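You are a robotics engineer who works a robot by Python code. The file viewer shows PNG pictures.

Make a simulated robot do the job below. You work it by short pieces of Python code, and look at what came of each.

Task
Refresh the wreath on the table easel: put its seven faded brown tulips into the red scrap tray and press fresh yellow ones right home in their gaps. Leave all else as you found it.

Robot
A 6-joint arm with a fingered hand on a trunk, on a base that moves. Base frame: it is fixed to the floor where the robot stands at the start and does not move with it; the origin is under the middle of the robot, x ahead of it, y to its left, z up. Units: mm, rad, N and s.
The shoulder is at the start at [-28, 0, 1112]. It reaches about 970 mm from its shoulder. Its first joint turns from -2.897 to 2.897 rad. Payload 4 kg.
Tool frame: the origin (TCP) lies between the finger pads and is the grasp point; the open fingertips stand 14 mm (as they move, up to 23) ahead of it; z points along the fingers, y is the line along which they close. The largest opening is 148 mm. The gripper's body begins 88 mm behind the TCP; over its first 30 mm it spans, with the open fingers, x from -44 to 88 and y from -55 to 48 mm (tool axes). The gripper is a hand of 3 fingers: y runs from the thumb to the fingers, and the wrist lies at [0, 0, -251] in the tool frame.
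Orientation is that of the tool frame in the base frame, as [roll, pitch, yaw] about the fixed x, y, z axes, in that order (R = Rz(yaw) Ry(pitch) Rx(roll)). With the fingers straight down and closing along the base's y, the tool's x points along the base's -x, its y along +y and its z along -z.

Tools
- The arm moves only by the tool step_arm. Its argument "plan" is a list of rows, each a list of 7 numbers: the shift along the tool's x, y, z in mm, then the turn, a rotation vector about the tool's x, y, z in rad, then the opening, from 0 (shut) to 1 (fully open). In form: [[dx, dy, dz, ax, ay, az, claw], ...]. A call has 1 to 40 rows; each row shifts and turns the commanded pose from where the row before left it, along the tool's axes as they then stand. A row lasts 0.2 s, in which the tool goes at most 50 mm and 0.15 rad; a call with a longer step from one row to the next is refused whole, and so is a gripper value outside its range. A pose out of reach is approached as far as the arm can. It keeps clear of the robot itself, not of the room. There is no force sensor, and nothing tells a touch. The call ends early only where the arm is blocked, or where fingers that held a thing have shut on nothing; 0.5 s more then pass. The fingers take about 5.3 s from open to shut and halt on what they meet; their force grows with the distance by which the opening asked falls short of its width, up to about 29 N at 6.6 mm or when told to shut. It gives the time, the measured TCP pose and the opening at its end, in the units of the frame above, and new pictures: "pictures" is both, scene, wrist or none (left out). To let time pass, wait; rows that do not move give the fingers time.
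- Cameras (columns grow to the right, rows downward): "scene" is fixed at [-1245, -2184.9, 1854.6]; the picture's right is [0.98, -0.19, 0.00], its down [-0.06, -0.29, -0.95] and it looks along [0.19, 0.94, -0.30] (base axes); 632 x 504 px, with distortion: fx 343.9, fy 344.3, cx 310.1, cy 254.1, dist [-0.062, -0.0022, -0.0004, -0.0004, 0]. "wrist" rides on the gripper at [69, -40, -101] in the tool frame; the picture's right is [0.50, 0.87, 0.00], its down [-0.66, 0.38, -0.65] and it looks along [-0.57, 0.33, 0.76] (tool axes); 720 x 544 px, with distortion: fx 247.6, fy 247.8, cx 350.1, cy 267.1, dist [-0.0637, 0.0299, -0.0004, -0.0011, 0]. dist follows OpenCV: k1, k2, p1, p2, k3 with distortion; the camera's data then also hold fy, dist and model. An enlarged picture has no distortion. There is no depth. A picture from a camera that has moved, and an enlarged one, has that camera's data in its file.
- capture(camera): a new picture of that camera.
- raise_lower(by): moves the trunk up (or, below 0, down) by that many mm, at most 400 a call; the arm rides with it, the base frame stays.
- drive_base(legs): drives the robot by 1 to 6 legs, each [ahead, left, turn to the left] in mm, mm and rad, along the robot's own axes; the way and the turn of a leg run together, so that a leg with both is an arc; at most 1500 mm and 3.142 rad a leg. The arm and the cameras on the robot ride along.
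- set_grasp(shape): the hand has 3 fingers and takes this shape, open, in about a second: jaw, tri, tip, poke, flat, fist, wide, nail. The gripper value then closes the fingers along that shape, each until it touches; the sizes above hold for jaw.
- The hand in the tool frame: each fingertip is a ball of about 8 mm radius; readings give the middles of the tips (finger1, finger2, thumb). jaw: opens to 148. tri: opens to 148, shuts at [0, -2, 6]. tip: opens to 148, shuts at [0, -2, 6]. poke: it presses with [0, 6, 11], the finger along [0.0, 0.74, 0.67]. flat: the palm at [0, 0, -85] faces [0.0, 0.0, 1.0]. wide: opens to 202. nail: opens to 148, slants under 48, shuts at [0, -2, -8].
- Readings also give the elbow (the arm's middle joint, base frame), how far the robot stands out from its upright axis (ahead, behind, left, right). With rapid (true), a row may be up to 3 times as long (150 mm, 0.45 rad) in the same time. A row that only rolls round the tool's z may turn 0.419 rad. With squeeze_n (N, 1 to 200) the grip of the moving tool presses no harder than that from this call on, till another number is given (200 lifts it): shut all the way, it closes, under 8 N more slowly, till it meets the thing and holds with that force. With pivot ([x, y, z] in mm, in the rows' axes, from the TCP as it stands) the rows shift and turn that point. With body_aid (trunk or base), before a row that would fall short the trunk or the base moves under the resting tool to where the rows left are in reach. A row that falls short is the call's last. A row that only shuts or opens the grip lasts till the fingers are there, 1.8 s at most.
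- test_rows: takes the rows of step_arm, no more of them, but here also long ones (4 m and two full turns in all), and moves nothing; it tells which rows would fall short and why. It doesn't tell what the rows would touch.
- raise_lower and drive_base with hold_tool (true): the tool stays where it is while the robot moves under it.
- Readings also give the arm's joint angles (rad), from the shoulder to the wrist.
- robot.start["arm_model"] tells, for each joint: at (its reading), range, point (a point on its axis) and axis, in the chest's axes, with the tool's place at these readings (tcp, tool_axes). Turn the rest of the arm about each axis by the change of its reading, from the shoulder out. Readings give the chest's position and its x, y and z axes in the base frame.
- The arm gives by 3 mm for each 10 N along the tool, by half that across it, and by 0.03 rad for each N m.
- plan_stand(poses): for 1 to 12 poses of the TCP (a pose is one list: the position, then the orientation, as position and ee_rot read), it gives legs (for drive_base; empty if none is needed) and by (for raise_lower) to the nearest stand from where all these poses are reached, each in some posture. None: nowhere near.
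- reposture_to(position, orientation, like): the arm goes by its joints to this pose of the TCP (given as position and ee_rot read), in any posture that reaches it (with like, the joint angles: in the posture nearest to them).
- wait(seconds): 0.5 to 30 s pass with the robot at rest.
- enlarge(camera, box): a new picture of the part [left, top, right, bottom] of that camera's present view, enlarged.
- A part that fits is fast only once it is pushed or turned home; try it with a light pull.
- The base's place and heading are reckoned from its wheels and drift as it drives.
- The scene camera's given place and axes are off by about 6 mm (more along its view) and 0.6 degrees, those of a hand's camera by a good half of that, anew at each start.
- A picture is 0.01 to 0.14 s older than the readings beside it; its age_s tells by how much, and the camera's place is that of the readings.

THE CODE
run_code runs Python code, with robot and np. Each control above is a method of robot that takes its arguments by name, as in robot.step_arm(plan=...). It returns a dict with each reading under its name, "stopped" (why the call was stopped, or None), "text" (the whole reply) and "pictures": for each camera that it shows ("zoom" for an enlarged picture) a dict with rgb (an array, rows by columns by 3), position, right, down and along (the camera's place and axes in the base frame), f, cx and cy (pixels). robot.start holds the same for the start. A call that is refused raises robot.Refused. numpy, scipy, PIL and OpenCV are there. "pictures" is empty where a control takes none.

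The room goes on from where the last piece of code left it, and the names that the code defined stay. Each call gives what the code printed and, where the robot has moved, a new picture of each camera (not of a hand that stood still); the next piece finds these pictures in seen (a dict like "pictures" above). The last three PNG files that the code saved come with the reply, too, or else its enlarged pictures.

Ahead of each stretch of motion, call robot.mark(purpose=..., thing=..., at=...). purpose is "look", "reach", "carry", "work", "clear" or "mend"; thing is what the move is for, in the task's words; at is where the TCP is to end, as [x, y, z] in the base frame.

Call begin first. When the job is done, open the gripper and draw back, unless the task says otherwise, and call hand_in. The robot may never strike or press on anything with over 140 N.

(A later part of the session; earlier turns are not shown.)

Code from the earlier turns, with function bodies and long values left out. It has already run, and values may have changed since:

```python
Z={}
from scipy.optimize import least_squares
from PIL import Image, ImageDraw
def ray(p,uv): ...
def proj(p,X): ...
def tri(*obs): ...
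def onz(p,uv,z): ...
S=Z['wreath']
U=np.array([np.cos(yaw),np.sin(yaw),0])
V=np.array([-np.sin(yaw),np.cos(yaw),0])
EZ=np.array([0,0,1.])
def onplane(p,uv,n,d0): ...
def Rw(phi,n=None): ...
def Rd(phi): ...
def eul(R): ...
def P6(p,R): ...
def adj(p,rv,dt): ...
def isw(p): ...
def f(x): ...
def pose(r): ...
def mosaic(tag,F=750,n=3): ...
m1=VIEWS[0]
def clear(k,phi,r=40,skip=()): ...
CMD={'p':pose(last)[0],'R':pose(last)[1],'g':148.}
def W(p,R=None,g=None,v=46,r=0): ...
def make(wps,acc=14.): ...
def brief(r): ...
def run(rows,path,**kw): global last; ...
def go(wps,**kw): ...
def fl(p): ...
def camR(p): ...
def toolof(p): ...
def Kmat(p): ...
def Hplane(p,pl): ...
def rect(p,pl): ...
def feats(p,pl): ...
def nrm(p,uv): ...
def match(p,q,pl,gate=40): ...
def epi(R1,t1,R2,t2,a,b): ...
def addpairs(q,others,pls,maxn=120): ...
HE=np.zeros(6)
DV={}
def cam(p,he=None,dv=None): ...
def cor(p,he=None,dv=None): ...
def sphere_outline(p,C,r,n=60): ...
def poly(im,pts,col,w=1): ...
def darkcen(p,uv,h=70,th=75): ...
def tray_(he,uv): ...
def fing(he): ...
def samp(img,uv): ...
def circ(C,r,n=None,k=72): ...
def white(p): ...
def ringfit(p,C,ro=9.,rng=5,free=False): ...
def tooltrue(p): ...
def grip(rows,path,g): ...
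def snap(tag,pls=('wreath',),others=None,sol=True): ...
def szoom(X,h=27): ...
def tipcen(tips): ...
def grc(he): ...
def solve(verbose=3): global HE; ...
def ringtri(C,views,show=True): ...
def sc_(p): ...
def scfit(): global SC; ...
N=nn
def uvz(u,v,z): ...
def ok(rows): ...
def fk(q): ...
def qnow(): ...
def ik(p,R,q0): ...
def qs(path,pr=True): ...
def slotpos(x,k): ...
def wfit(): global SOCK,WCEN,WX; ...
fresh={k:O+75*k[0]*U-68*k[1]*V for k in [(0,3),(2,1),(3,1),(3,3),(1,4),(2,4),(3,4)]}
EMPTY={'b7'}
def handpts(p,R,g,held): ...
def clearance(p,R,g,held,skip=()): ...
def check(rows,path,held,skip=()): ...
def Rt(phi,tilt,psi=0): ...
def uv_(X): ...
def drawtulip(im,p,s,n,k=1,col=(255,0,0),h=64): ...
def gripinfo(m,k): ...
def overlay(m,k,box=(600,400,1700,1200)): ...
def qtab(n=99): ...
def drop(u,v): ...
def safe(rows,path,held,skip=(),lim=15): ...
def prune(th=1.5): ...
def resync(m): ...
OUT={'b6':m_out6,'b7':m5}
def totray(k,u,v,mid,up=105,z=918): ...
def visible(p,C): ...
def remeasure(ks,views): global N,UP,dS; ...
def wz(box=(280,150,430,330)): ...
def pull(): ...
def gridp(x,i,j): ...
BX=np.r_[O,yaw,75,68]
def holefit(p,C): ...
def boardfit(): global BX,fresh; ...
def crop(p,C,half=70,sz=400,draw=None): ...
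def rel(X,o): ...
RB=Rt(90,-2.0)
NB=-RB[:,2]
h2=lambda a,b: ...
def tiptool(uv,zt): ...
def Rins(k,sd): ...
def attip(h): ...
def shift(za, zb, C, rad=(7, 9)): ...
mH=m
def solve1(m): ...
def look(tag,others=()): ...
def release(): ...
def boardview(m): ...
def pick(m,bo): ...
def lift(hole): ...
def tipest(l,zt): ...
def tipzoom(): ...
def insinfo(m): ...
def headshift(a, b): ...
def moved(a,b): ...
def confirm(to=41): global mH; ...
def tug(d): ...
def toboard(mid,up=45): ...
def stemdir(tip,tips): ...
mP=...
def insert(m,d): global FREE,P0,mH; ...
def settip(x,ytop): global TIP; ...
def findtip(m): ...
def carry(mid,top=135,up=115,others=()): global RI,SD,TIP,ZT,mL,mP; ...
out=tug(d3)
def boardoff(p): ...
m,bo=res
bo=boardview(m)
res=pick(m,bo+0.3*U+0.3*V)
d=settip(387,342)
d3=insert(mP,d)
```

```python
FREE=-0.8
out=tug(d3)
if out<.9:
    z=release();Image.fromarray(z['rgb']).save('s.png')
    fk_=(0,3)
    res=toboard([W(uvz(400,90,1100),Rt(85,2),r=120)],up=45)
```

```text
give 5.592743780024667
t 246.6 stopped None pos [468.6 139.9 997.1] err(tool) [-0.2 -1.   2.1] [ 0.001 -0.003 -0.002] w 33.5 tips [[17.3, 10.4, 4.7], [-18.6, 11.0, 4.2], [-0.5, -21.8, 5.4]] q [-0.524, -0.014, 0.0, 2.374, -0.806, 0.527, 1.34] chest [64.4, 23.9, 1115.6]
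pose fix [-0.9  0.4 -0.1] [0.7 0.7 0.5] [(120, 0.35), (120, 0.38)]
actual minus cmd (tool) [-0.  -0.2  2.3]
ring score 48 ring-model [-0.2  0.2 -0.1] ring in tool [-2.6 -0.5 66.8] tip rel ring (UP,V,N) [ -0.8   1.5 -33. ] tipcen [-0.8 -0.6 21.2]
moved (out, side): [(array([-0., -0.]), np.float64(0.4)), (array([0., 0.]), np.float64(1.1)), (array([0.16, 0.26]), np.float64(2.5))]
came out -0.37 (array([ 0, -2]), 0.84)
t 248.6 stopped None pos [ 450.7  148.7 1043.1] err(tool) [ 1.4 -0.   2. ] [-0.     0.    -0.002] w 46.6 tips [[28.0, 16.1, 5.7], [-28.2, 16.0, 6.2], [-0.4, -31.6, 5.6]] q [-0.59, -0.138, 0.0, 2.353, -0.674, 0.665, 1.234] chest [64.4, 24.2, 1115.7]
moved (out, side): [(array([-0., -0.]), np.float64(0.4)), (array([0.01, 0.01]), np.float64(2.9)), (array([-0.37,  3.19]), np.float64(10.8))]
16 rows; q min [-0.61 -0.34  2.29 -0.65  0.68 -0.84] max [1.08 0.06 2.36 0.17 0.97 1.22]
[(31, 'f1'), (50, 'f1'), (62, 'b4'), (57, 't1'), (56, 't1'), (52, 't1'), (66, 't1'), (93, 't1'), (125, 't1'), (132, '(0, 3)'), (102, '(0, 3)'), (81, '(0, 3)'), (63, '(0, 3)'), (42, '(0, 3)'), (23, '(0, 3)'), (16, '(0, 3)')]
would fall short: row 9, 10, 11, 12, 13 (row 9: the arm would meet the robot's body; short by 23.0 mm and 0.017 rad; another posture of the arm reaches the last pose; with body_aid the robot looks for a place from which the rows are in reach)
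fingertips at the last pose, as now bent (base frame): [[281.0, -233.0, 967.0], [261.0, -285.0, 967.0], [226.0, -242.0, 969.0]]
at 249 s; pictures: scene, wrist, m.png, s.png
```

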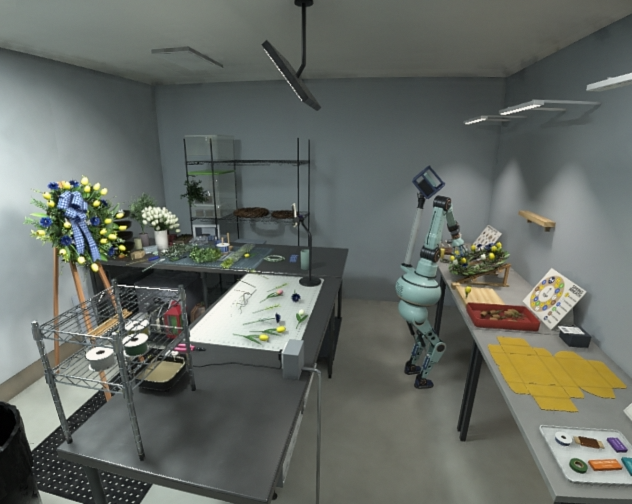

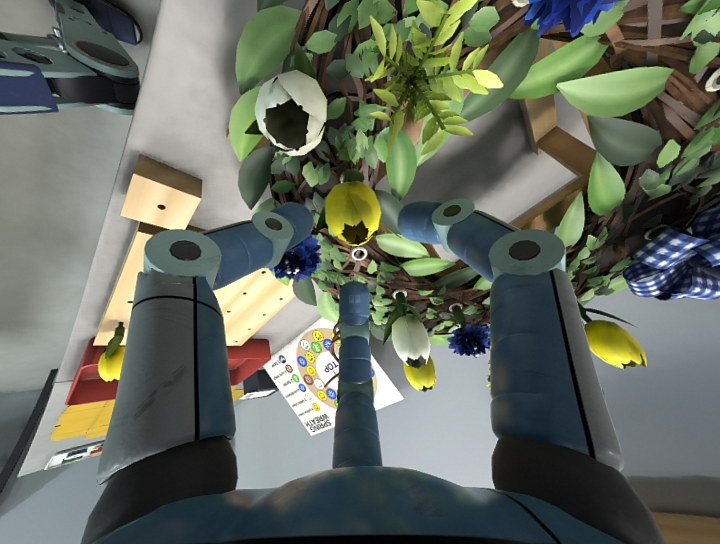

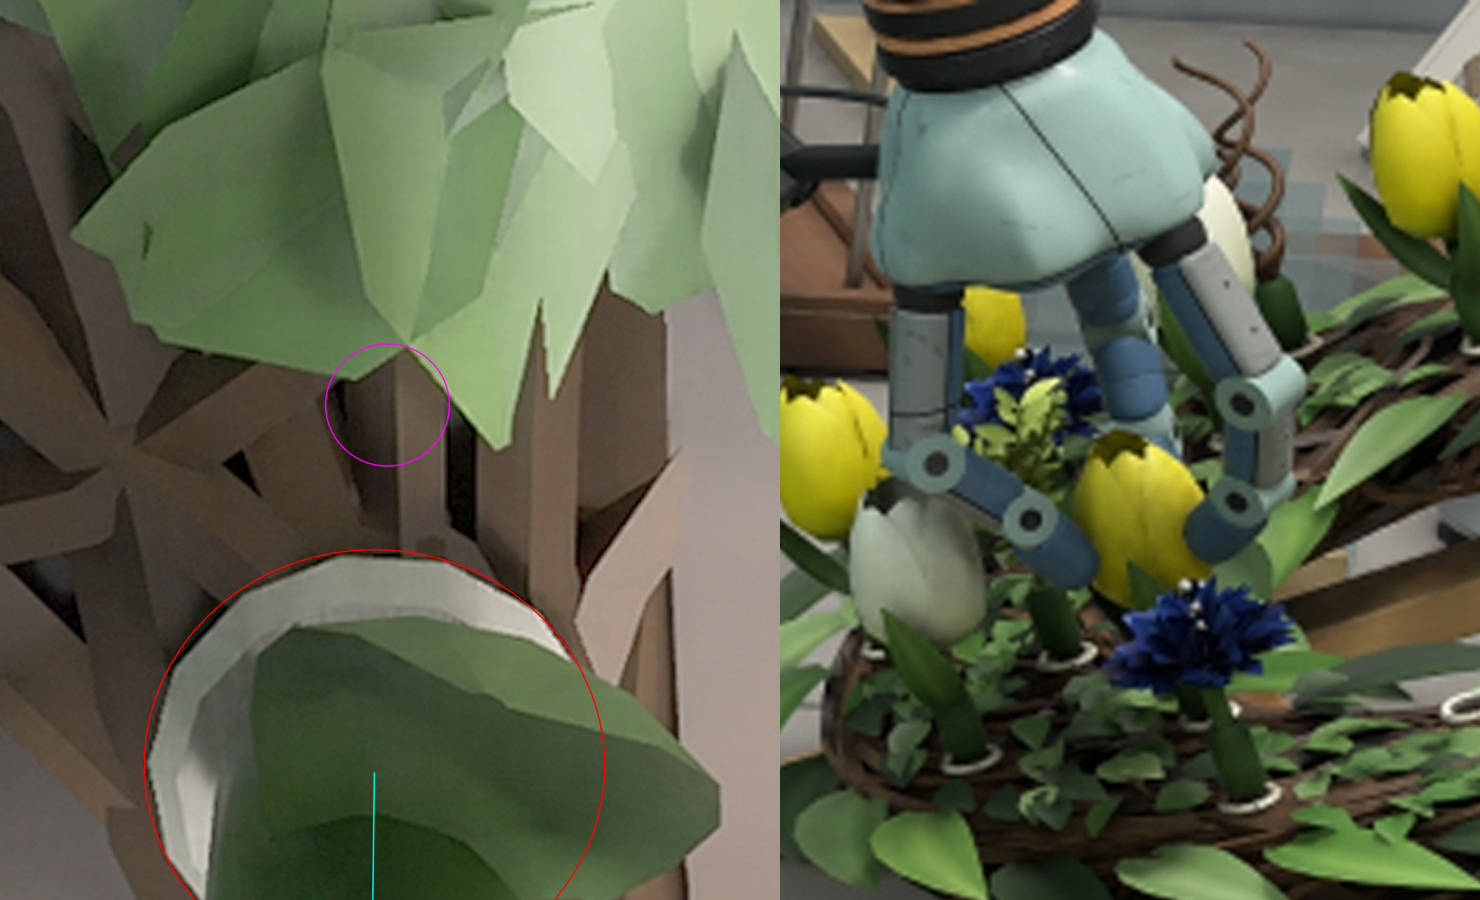

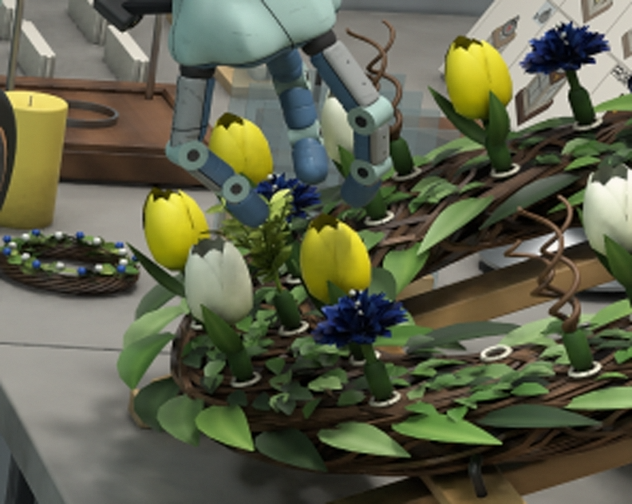

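```python
GB=fresh[fk_]+5.0*U+0.0*V+74.5*EZ
rows,path=make([W(CMD['p']+45*N,r=40),W(uvz(415,120,1110),Rt(84,3),r=80),W(uvz(400,-20,1050),Rt(88,-2),r=70),W(GB+85*NB,RB,r=35),W(GB+46*NB,v=25)])
robot.mark(purpose='reach',thing='fresh yellow tulip',at=fl(GB))
if safe(rows,path,False,lim=10):
    run(rows,path);m=look('pre f');bo=boardview(m)
```

```text
15 rows; q min [-0.61 -0.31  2.2  -0.65  0.68 -0.83] max [1.07 0.06 2.36 0.17 0.99 1.22]
[(31, 'f1'), (52, 'f1'), (64, 'b4'), (51, 't1'), (48, 't1'), (42, 't1'), (56, 't1'), (81, 't1'), (112, 't1'), (123, '(0, 3)'), (86, '(0, 3)'), (59, '(0, 3)'), (41, '(0, 3)'), (23, '(0, 3)'), (15, '(0, 3)')]
t 252.1 stopped None pos [ 257.5 -253.3  972. ] err(tool) [-0.   1.6  2.7] [-0.    -0.001 -0.001] w 46.5 tips [[28.0, 16.1, 5.7], [-28.2, 16.0, 6.2], [-0.4, -31.6, 5.6]] q [1.07, 0.072, 0.0, 2.358, 0.169, 0.674, -0.84] chest [64.5, 24.2, 1115.7]
actual minus cmd (tool) [-0.7  1.4  2.5]
10 holes; fix [-0.3  0.1  0.3  1.3 -0.3 -0.2]
at 252 s; pictures: scene, wrist, m.png
```

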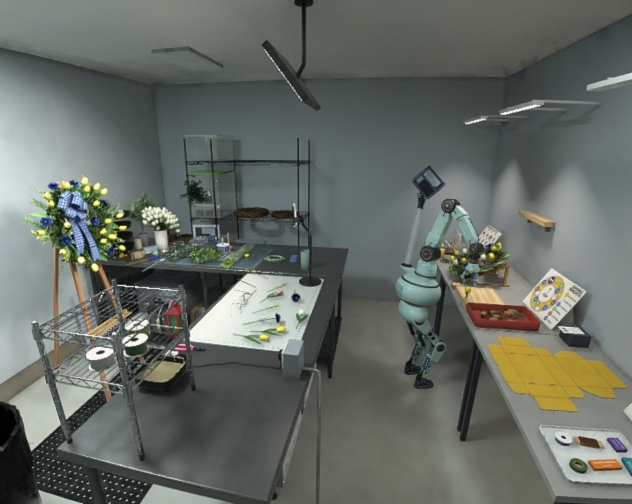

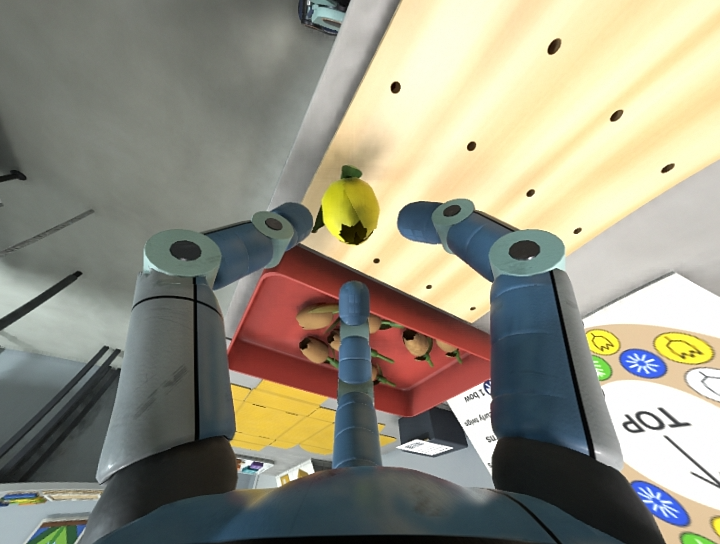

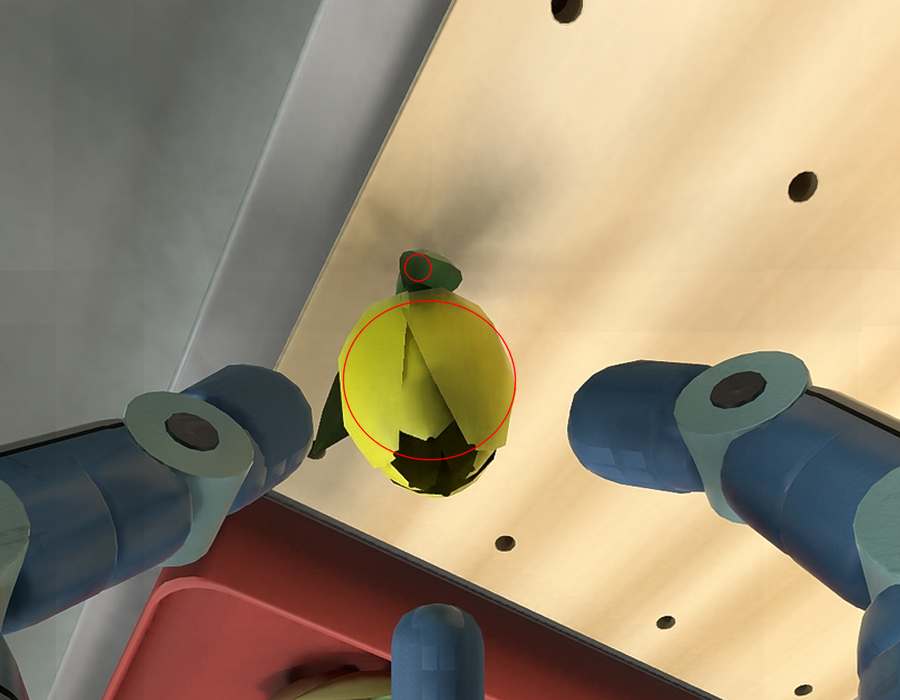

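```python
k='b3'
res=pick(m,bo+0.3*U+0.3*V)
if res:
    TIP,SD=res
    d=carry([W(uvz(455,-20,1140),Rt(65,0),r=80),W(uvz(460,150,1225),Rt(40,8),r=60)],top=130,up=30,others=[OUT['b3'],m1,OUT['b4']])
```

```text
t 254.5 stopped None pos [ 254.  -250.1  928.4] err(tool) [0.6 1.1 2.5] [-0.001 -0.002 -0.002] w 30.2 tips [[18.8, 11.9, 4.7], [-18.2, 12.1, 5.2], [0.3, -21.3, 4.5]] q [1.056, 0.171, 0.0, 2.407, 0.204, 0.529, -0.871] chest [64.4, 24.2, 1115.7]
actual minus cmd (tool) [0.3 1.3 2.3]
7 holes; fix [ 0.8  0.2 -0.9  0.7 -0.1  0.5]
tipcen [ 0.2  0.5 21.8] rel hole [ 4.8  1.9 69.1] hole in tool [-1.6 -1.9 75. ]
t 256.2 stopped None pos [ 255.7 -250.8  989. ] err(tool) [0.5 0.8 1.9] [-0.002 -0.002 -0.002] w 30.3 tips [[18.8, 11.9, 4.7], [-18.2, 12.1, 5.2], [0.3, -21.3, 4.5]] q [1.079, 0.026, 0.0, 2.347, 0.157, 0.73, -0.833] chest [64.5, 24.2, 1115.7]
actual minus cmd (tool) [0.  0.8 2.5]
width 23.0
tip px [1130.056  610.   ] 23.0 tip [-1.7  0.  99.8] stem dir [-0.021  0.02   1.   ] tipcen [ 0.2  0.5 21.8]
[-1.747  0.049 99.764] [-0.021  0.025  1.   ]
19 rows; q min [-0.43 -0.37  1.85 -0.52  0.65 -0.83] max [ 1.08  0.    2.34  0.15  1.25 -0.12]
[(66, 'floor'), (87, 'floor'), (113, 'floor'), (138, 'floor'), (164, 'floor'), (168, 't1'), (152, 't1'), (121, 't1'), (88, 't1'), (64, 't1'), (45, 't1'), (35, 't1'), (42, 't1'), (45, 't1'), (40, 'c1'), (35, 'c1'), (36, 'c1'), (34, 'c1'), (30, 't1')]
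t 260.3 stopped None pos [ 483.    79.5 1062.8] err(tool) [ 2.3 -0.1  1.5] [0.005 0.003 0.   ] w 30.8 tips [[18.9, 10.5, 4.6], [-19.3, 11.4, 4.5], [-0.5, -22.0, 5.7]] q [-0.339, -0.171, 0.0, 2.302, -0.524, 0.646, -0.106] chest [64.5, 24.2, 1115.7]
pose fix [-0.1  0.  -1.3] [ 1.  -0.9  1.2] [(44, 0.27), (89, 0.28)]
actual minus cmd (tool) [2.7 0.3 1.4]
ring score 88 ring-model [-0.1  0.  -0. ] ring in tool [ -4.9   0.6 112.4] tip rel ring (UP,V,N) [-2.7  0.9 12.7] tipcen [-0.5  0.  22. ]
at 260 s; pictures: scene, wrist, l.png, m.png
```

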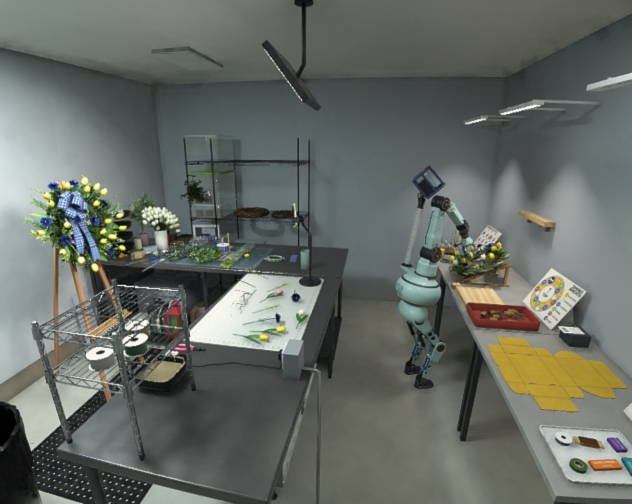

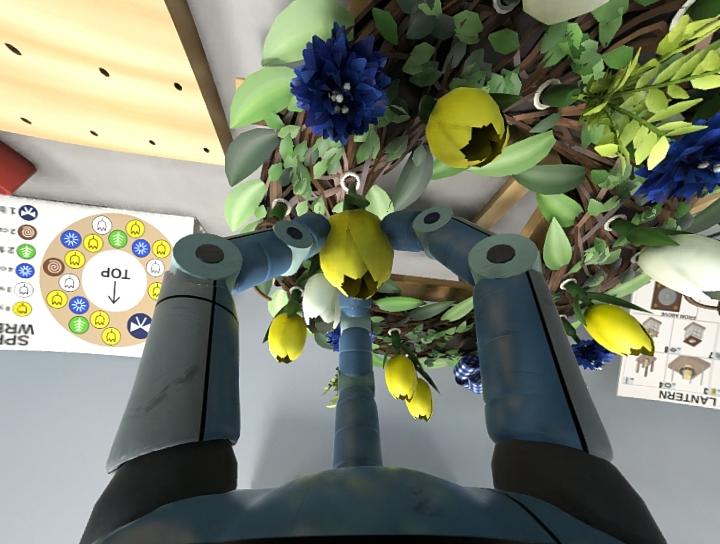

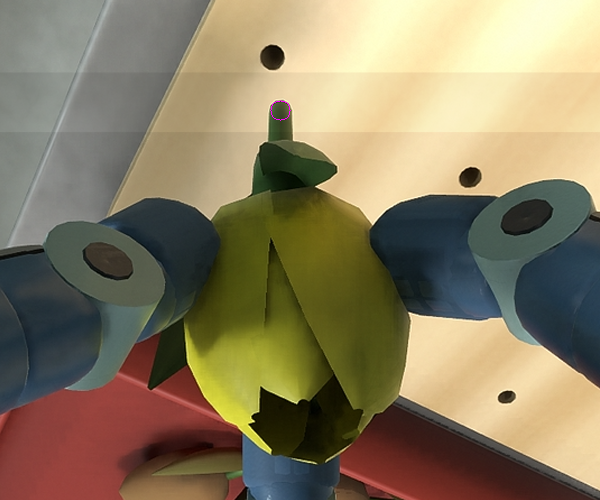

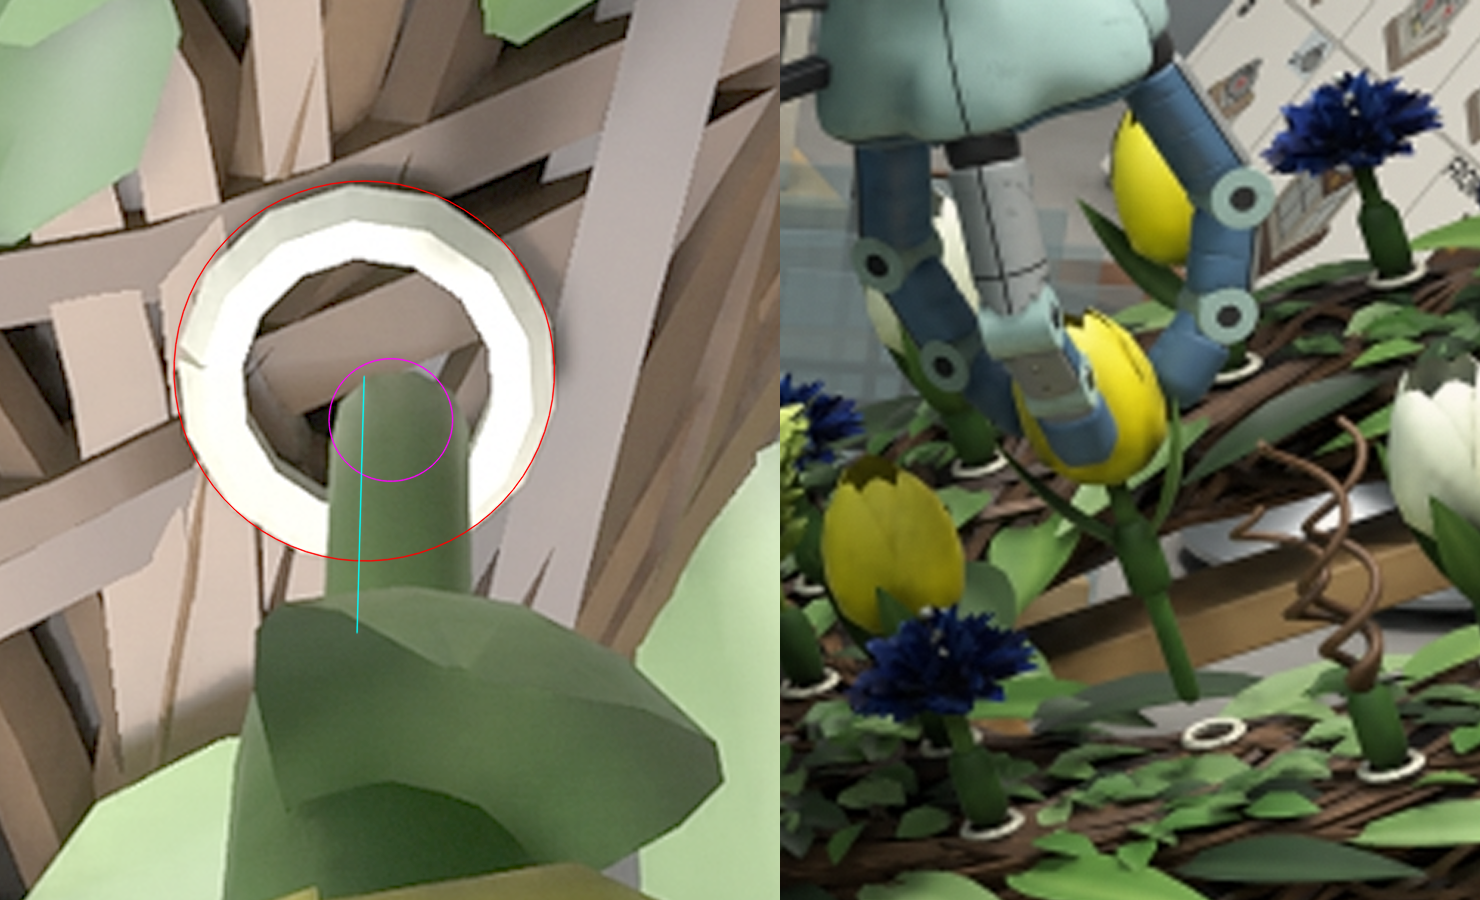

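```python
d=settip(399,369);d3=insert(mP,d)
```

```text
ring score 88 ring-model [-0.1  0.  -0. ] ring in tool [ -4.9   0.6 112.4] tip rel ring (UP,V,N) [-2.2  1.4 12.7] tipcen [-0.5  0.  22. ]
t 263.1 stopped None pos [ 501.5   69.8 1023.6] err(tool) [ 1.3 -1.  -7.2] [ 0.001 -0.    -0.002] w 31.8 tips [[18.9, 10.5, 4.6], [-19.3, 11.4, 4.5], [-0.5, -22.0, 5.7]] q [-0.279, -0.054, 0.0, 2.311, -0.6, 0.511, -0.058] chest [63.9, 26.5, 1116.3]
pose fix [ 0.5 -0.1 -0.6] [0.6 0.4 0.9] [(120, 0.32), (120, 0.38)]
actual minus cmd (tool) [ 1.8 -0.4 -6.1]
ring score 56 ring-model [ 0.2 -0.2  0.1] ring in tool [-0.5 -0.  66.9] tip rel ring (UP,V,N) [  0.7  -0.5 -32.8] tipcen [-0.5  0.  22. ]
head shift (array([-5,  7]), 0.56)
at 263 s; pictures: scene, wrist, m.png
```

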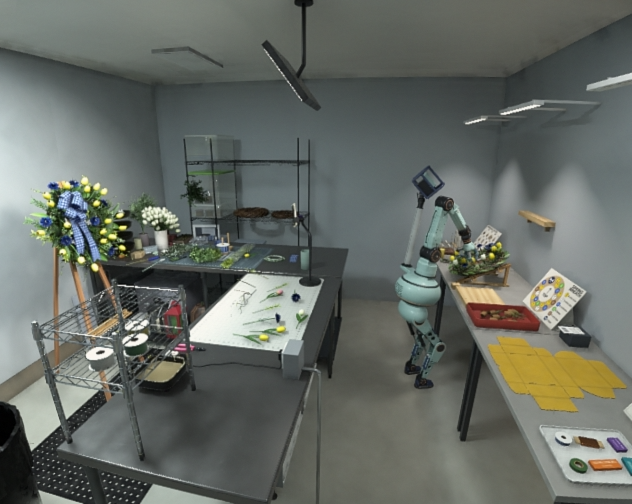

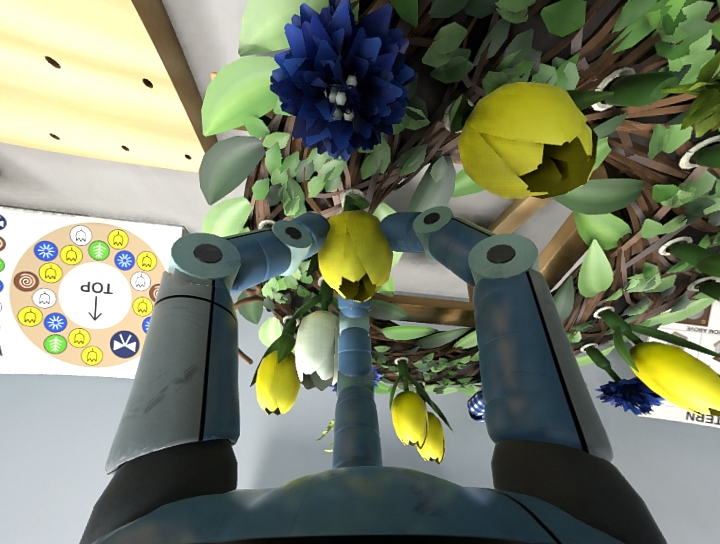

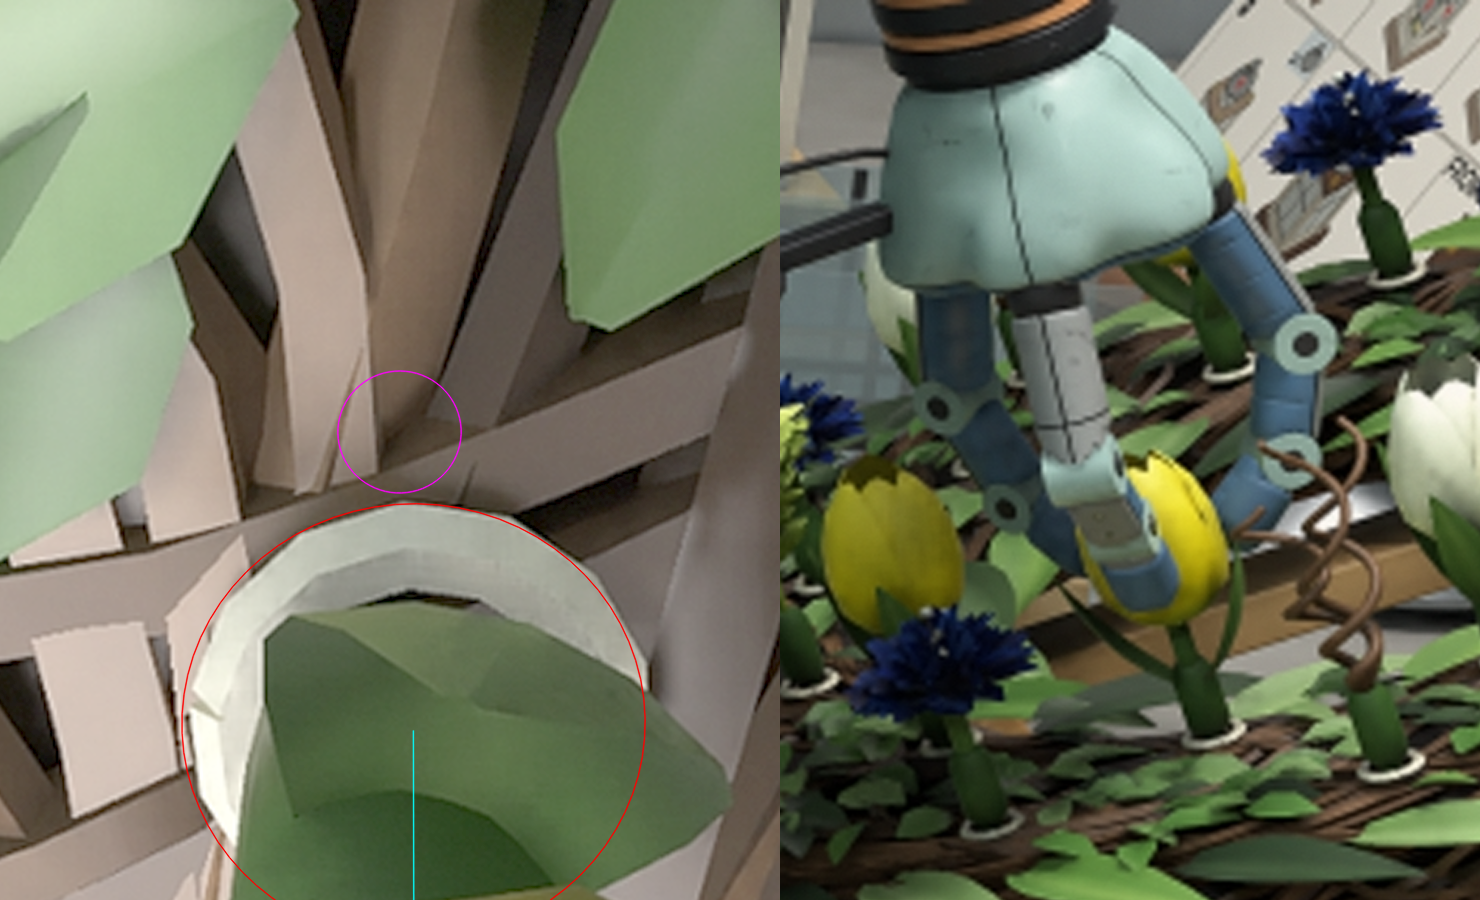

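```python
out=tug(d3)
if out<.9:
    rows,path=make([W(CMD['p']+50*N,g=48,v=20),W(CMD['p']+105*N,g=148,r=45,v=30),W(uvz(430,300,1270),Rt(10,2),v=22)])
    robot.mark(purpose='clear',thing='refreshed wreath',at=fl(path[-1][0]))
    if safe(rows,path,False,lim=0):
        run([[0,0,0,0,0,0,48/148.]]+rows+[[0,0,0,0,0,0,1]],path);EMPTY.discard(k)
        moved(mH,{'scene':szoom(SOCK[k]+50*N,16)})
        mF=look('final',[m1,OUT['b3']]);Image.fromarray(mF['rgb'][0:1300,300:2000]).save('m.png')
        zF=robot.enlarge(camera='scene',box=[445,238,512,291])['pictures']['zoom']
        Image.fromarray(np.vstack([S['rgb'][20:400],zF['rgb'][20:400]])).resize((1264,1520),Image.LANCZOS).save('s.png')
        Image.fromarray(np.hstack([Z['s4']['rgb'],robot.enlarge(camera='scene',box=[425,255,545,350])['pictures']['zoom']['rgb']])).save('t.png')
```

```text
give 6.260626629789221
t 264.0 stopped None pos [ 501.8   69.6 1022.4] err(tool) [ 1.2 -0.9  1.8] [ 0.002  0.002 -0.001] w 31.6 tips [[18.9, 10.5, 4.6], [-19.3, 11.4, 4.5], [-0.5, -22.0, 5.7]] q [-0.278, -0.059, 0.0, 2.311, -0.588, 0.517, -0.072] chest [66.0, 24.5, 1115.8]
pose fix [ 0.8 -0.8 -1.1] [ 0.9 -0.1  0.2] [(120, 0.34), (120, 0.27)]
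actual minus cmd (tool) [ 0.7 -0.2  1.6]
ring score 58 ring-model [-0.1 -0.  -0. ] ring in tool [ 0.7 -0.1 67. ] tip rel ring (UP,V,N) [  1.7  -0.9 -32.8] tipcen [-0.5  0.  22. ]
moved (out, side): [(array([0.16, 0.57]), np.float64(1.7)), (array([0.61, 0.67]), np.float64(2.1)), (array([0.14, 1.32]), np.float64(5.1))]
came out -0.18 (array([ 2, -1]), 0.8)
13 rows; q min [-0.37 -0.27  1.47 -0.57  0.54 -0.73] max [-0.29 -0.04  2.31 -0.06  1.55 -0.08]
[(11, 'Wr'), (20, 't1'), (28, 't1'), (44, 't1'), (65, 't1'), (82, 't1'), (99, 't1'), (116, 't1'), (135, 't1'), (154, 't1'), (172, 'c4'), (185, 'f2'), (190, 'f2')]
t 267.9 stopped None pos [ 509.2  126.8 1266.6] err(tool) [0.3 0.8 3.4] [ 0.     0.001 -0.001] w 147.1 tips [[71.4, 39.9, 5.7], [-71.3, 41.0, 5.7], [-0.2, -82.5, 5.8]] q [-0.3, -0.044, 0.0, 1.477, -0.063, 1.545, -0.737] chest [66.2, 24.4, 1115.9]
moved (out, side): [(array([0.49, 0.38]), np.float64(2.4)), (array([-0.36,  0.31]), np.float64(14.4)), (array([0.94, 0.71]), np.float64(12.0))]
pose fix [ 0.1 -2.1  0.9] [1.7 0.2 0.7] [(120, 0.25), (63, 0.46)]
actual minus cmd (tool) [-0.   0.1  2.2]
at 268 s; pictures: scene, wrist, m.png, s.png, t.png
```

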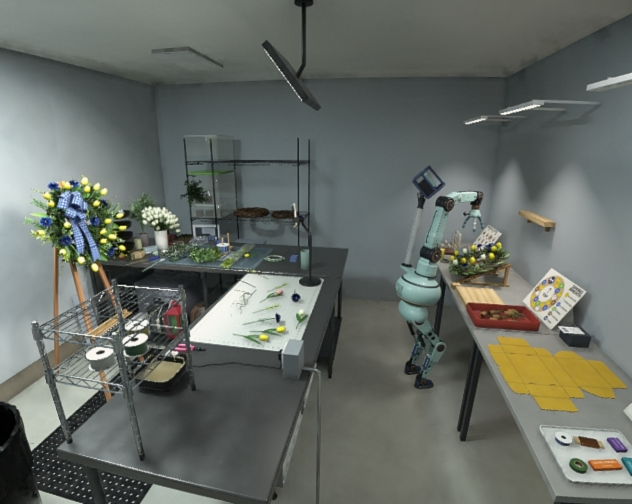

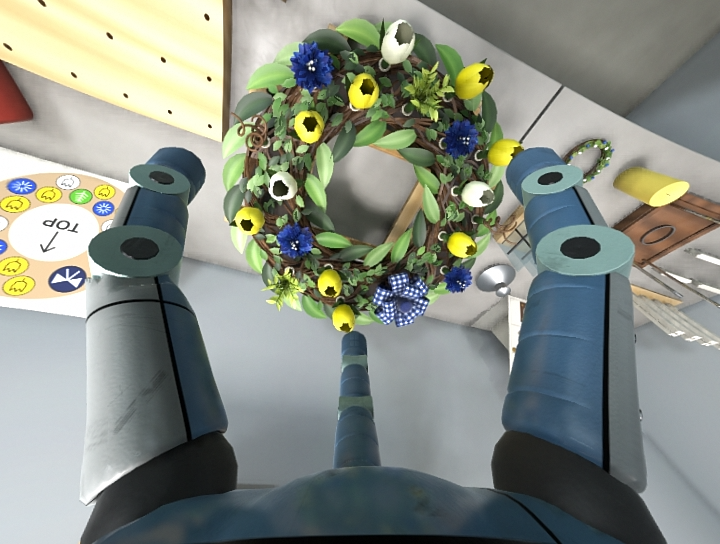

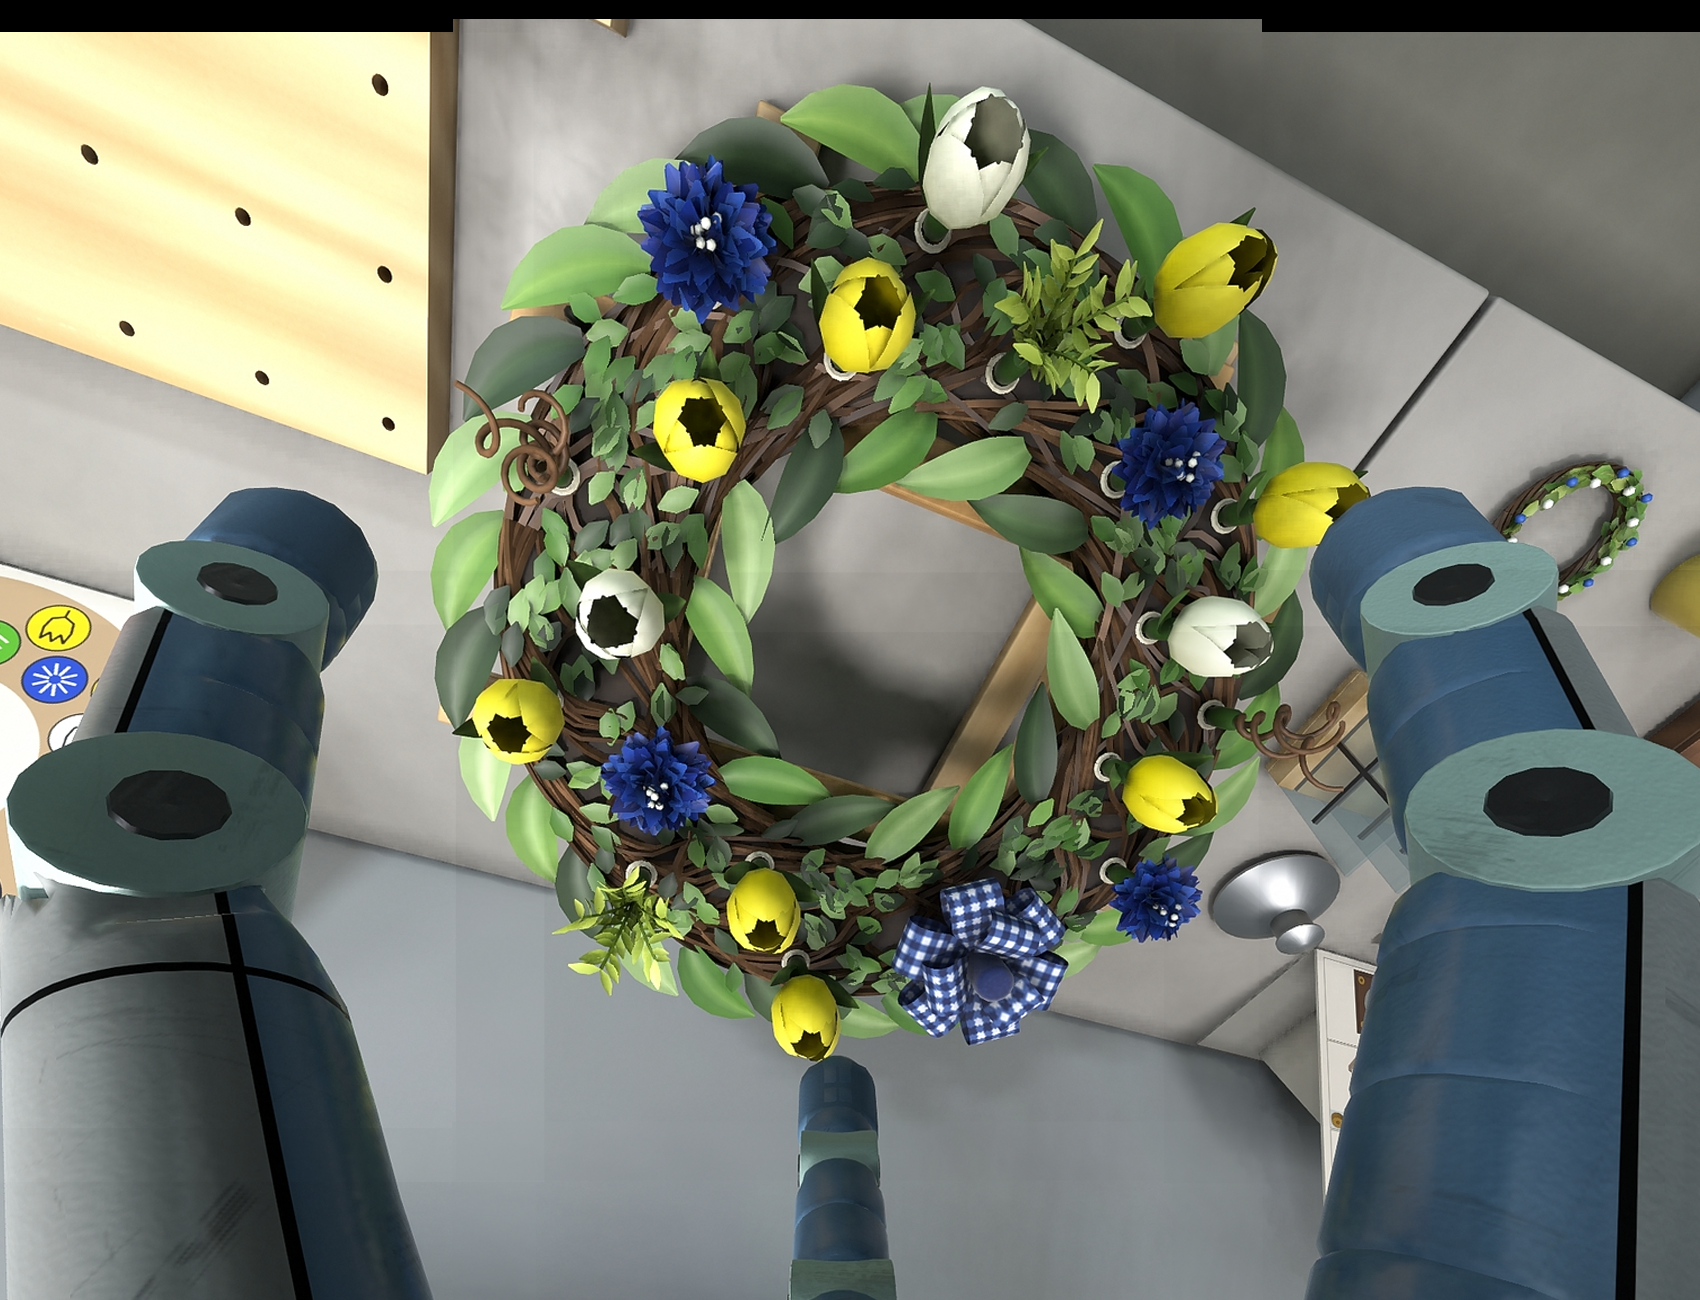

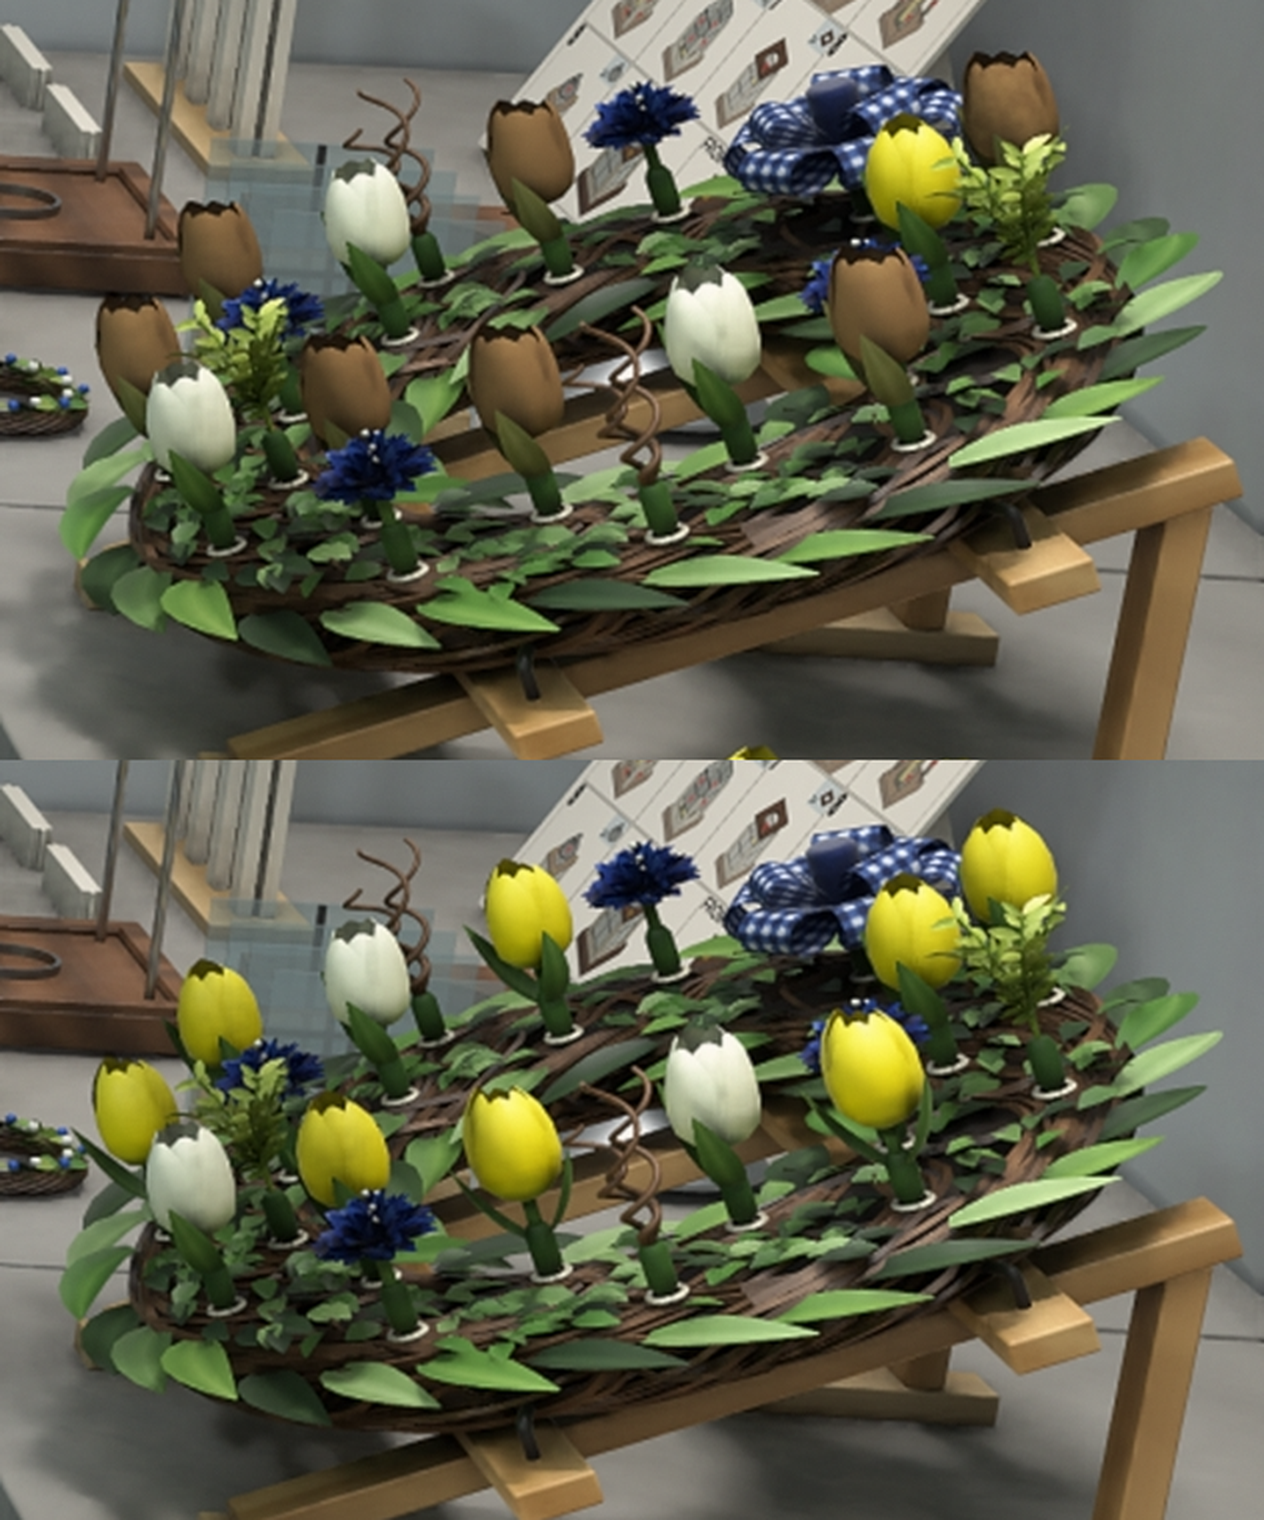

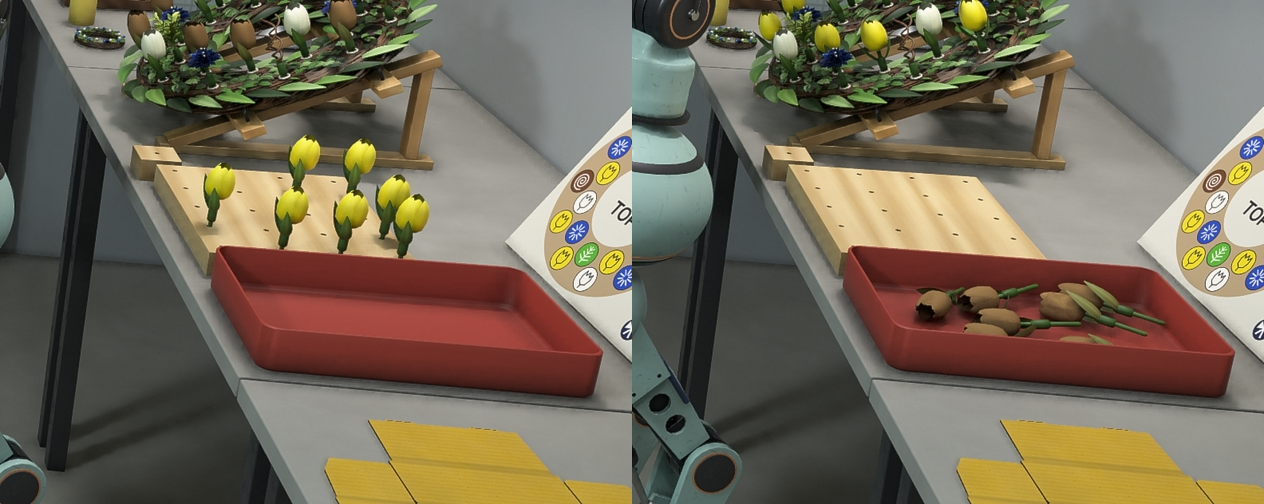

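Request:
hand_in()

```text
Handed in.
```

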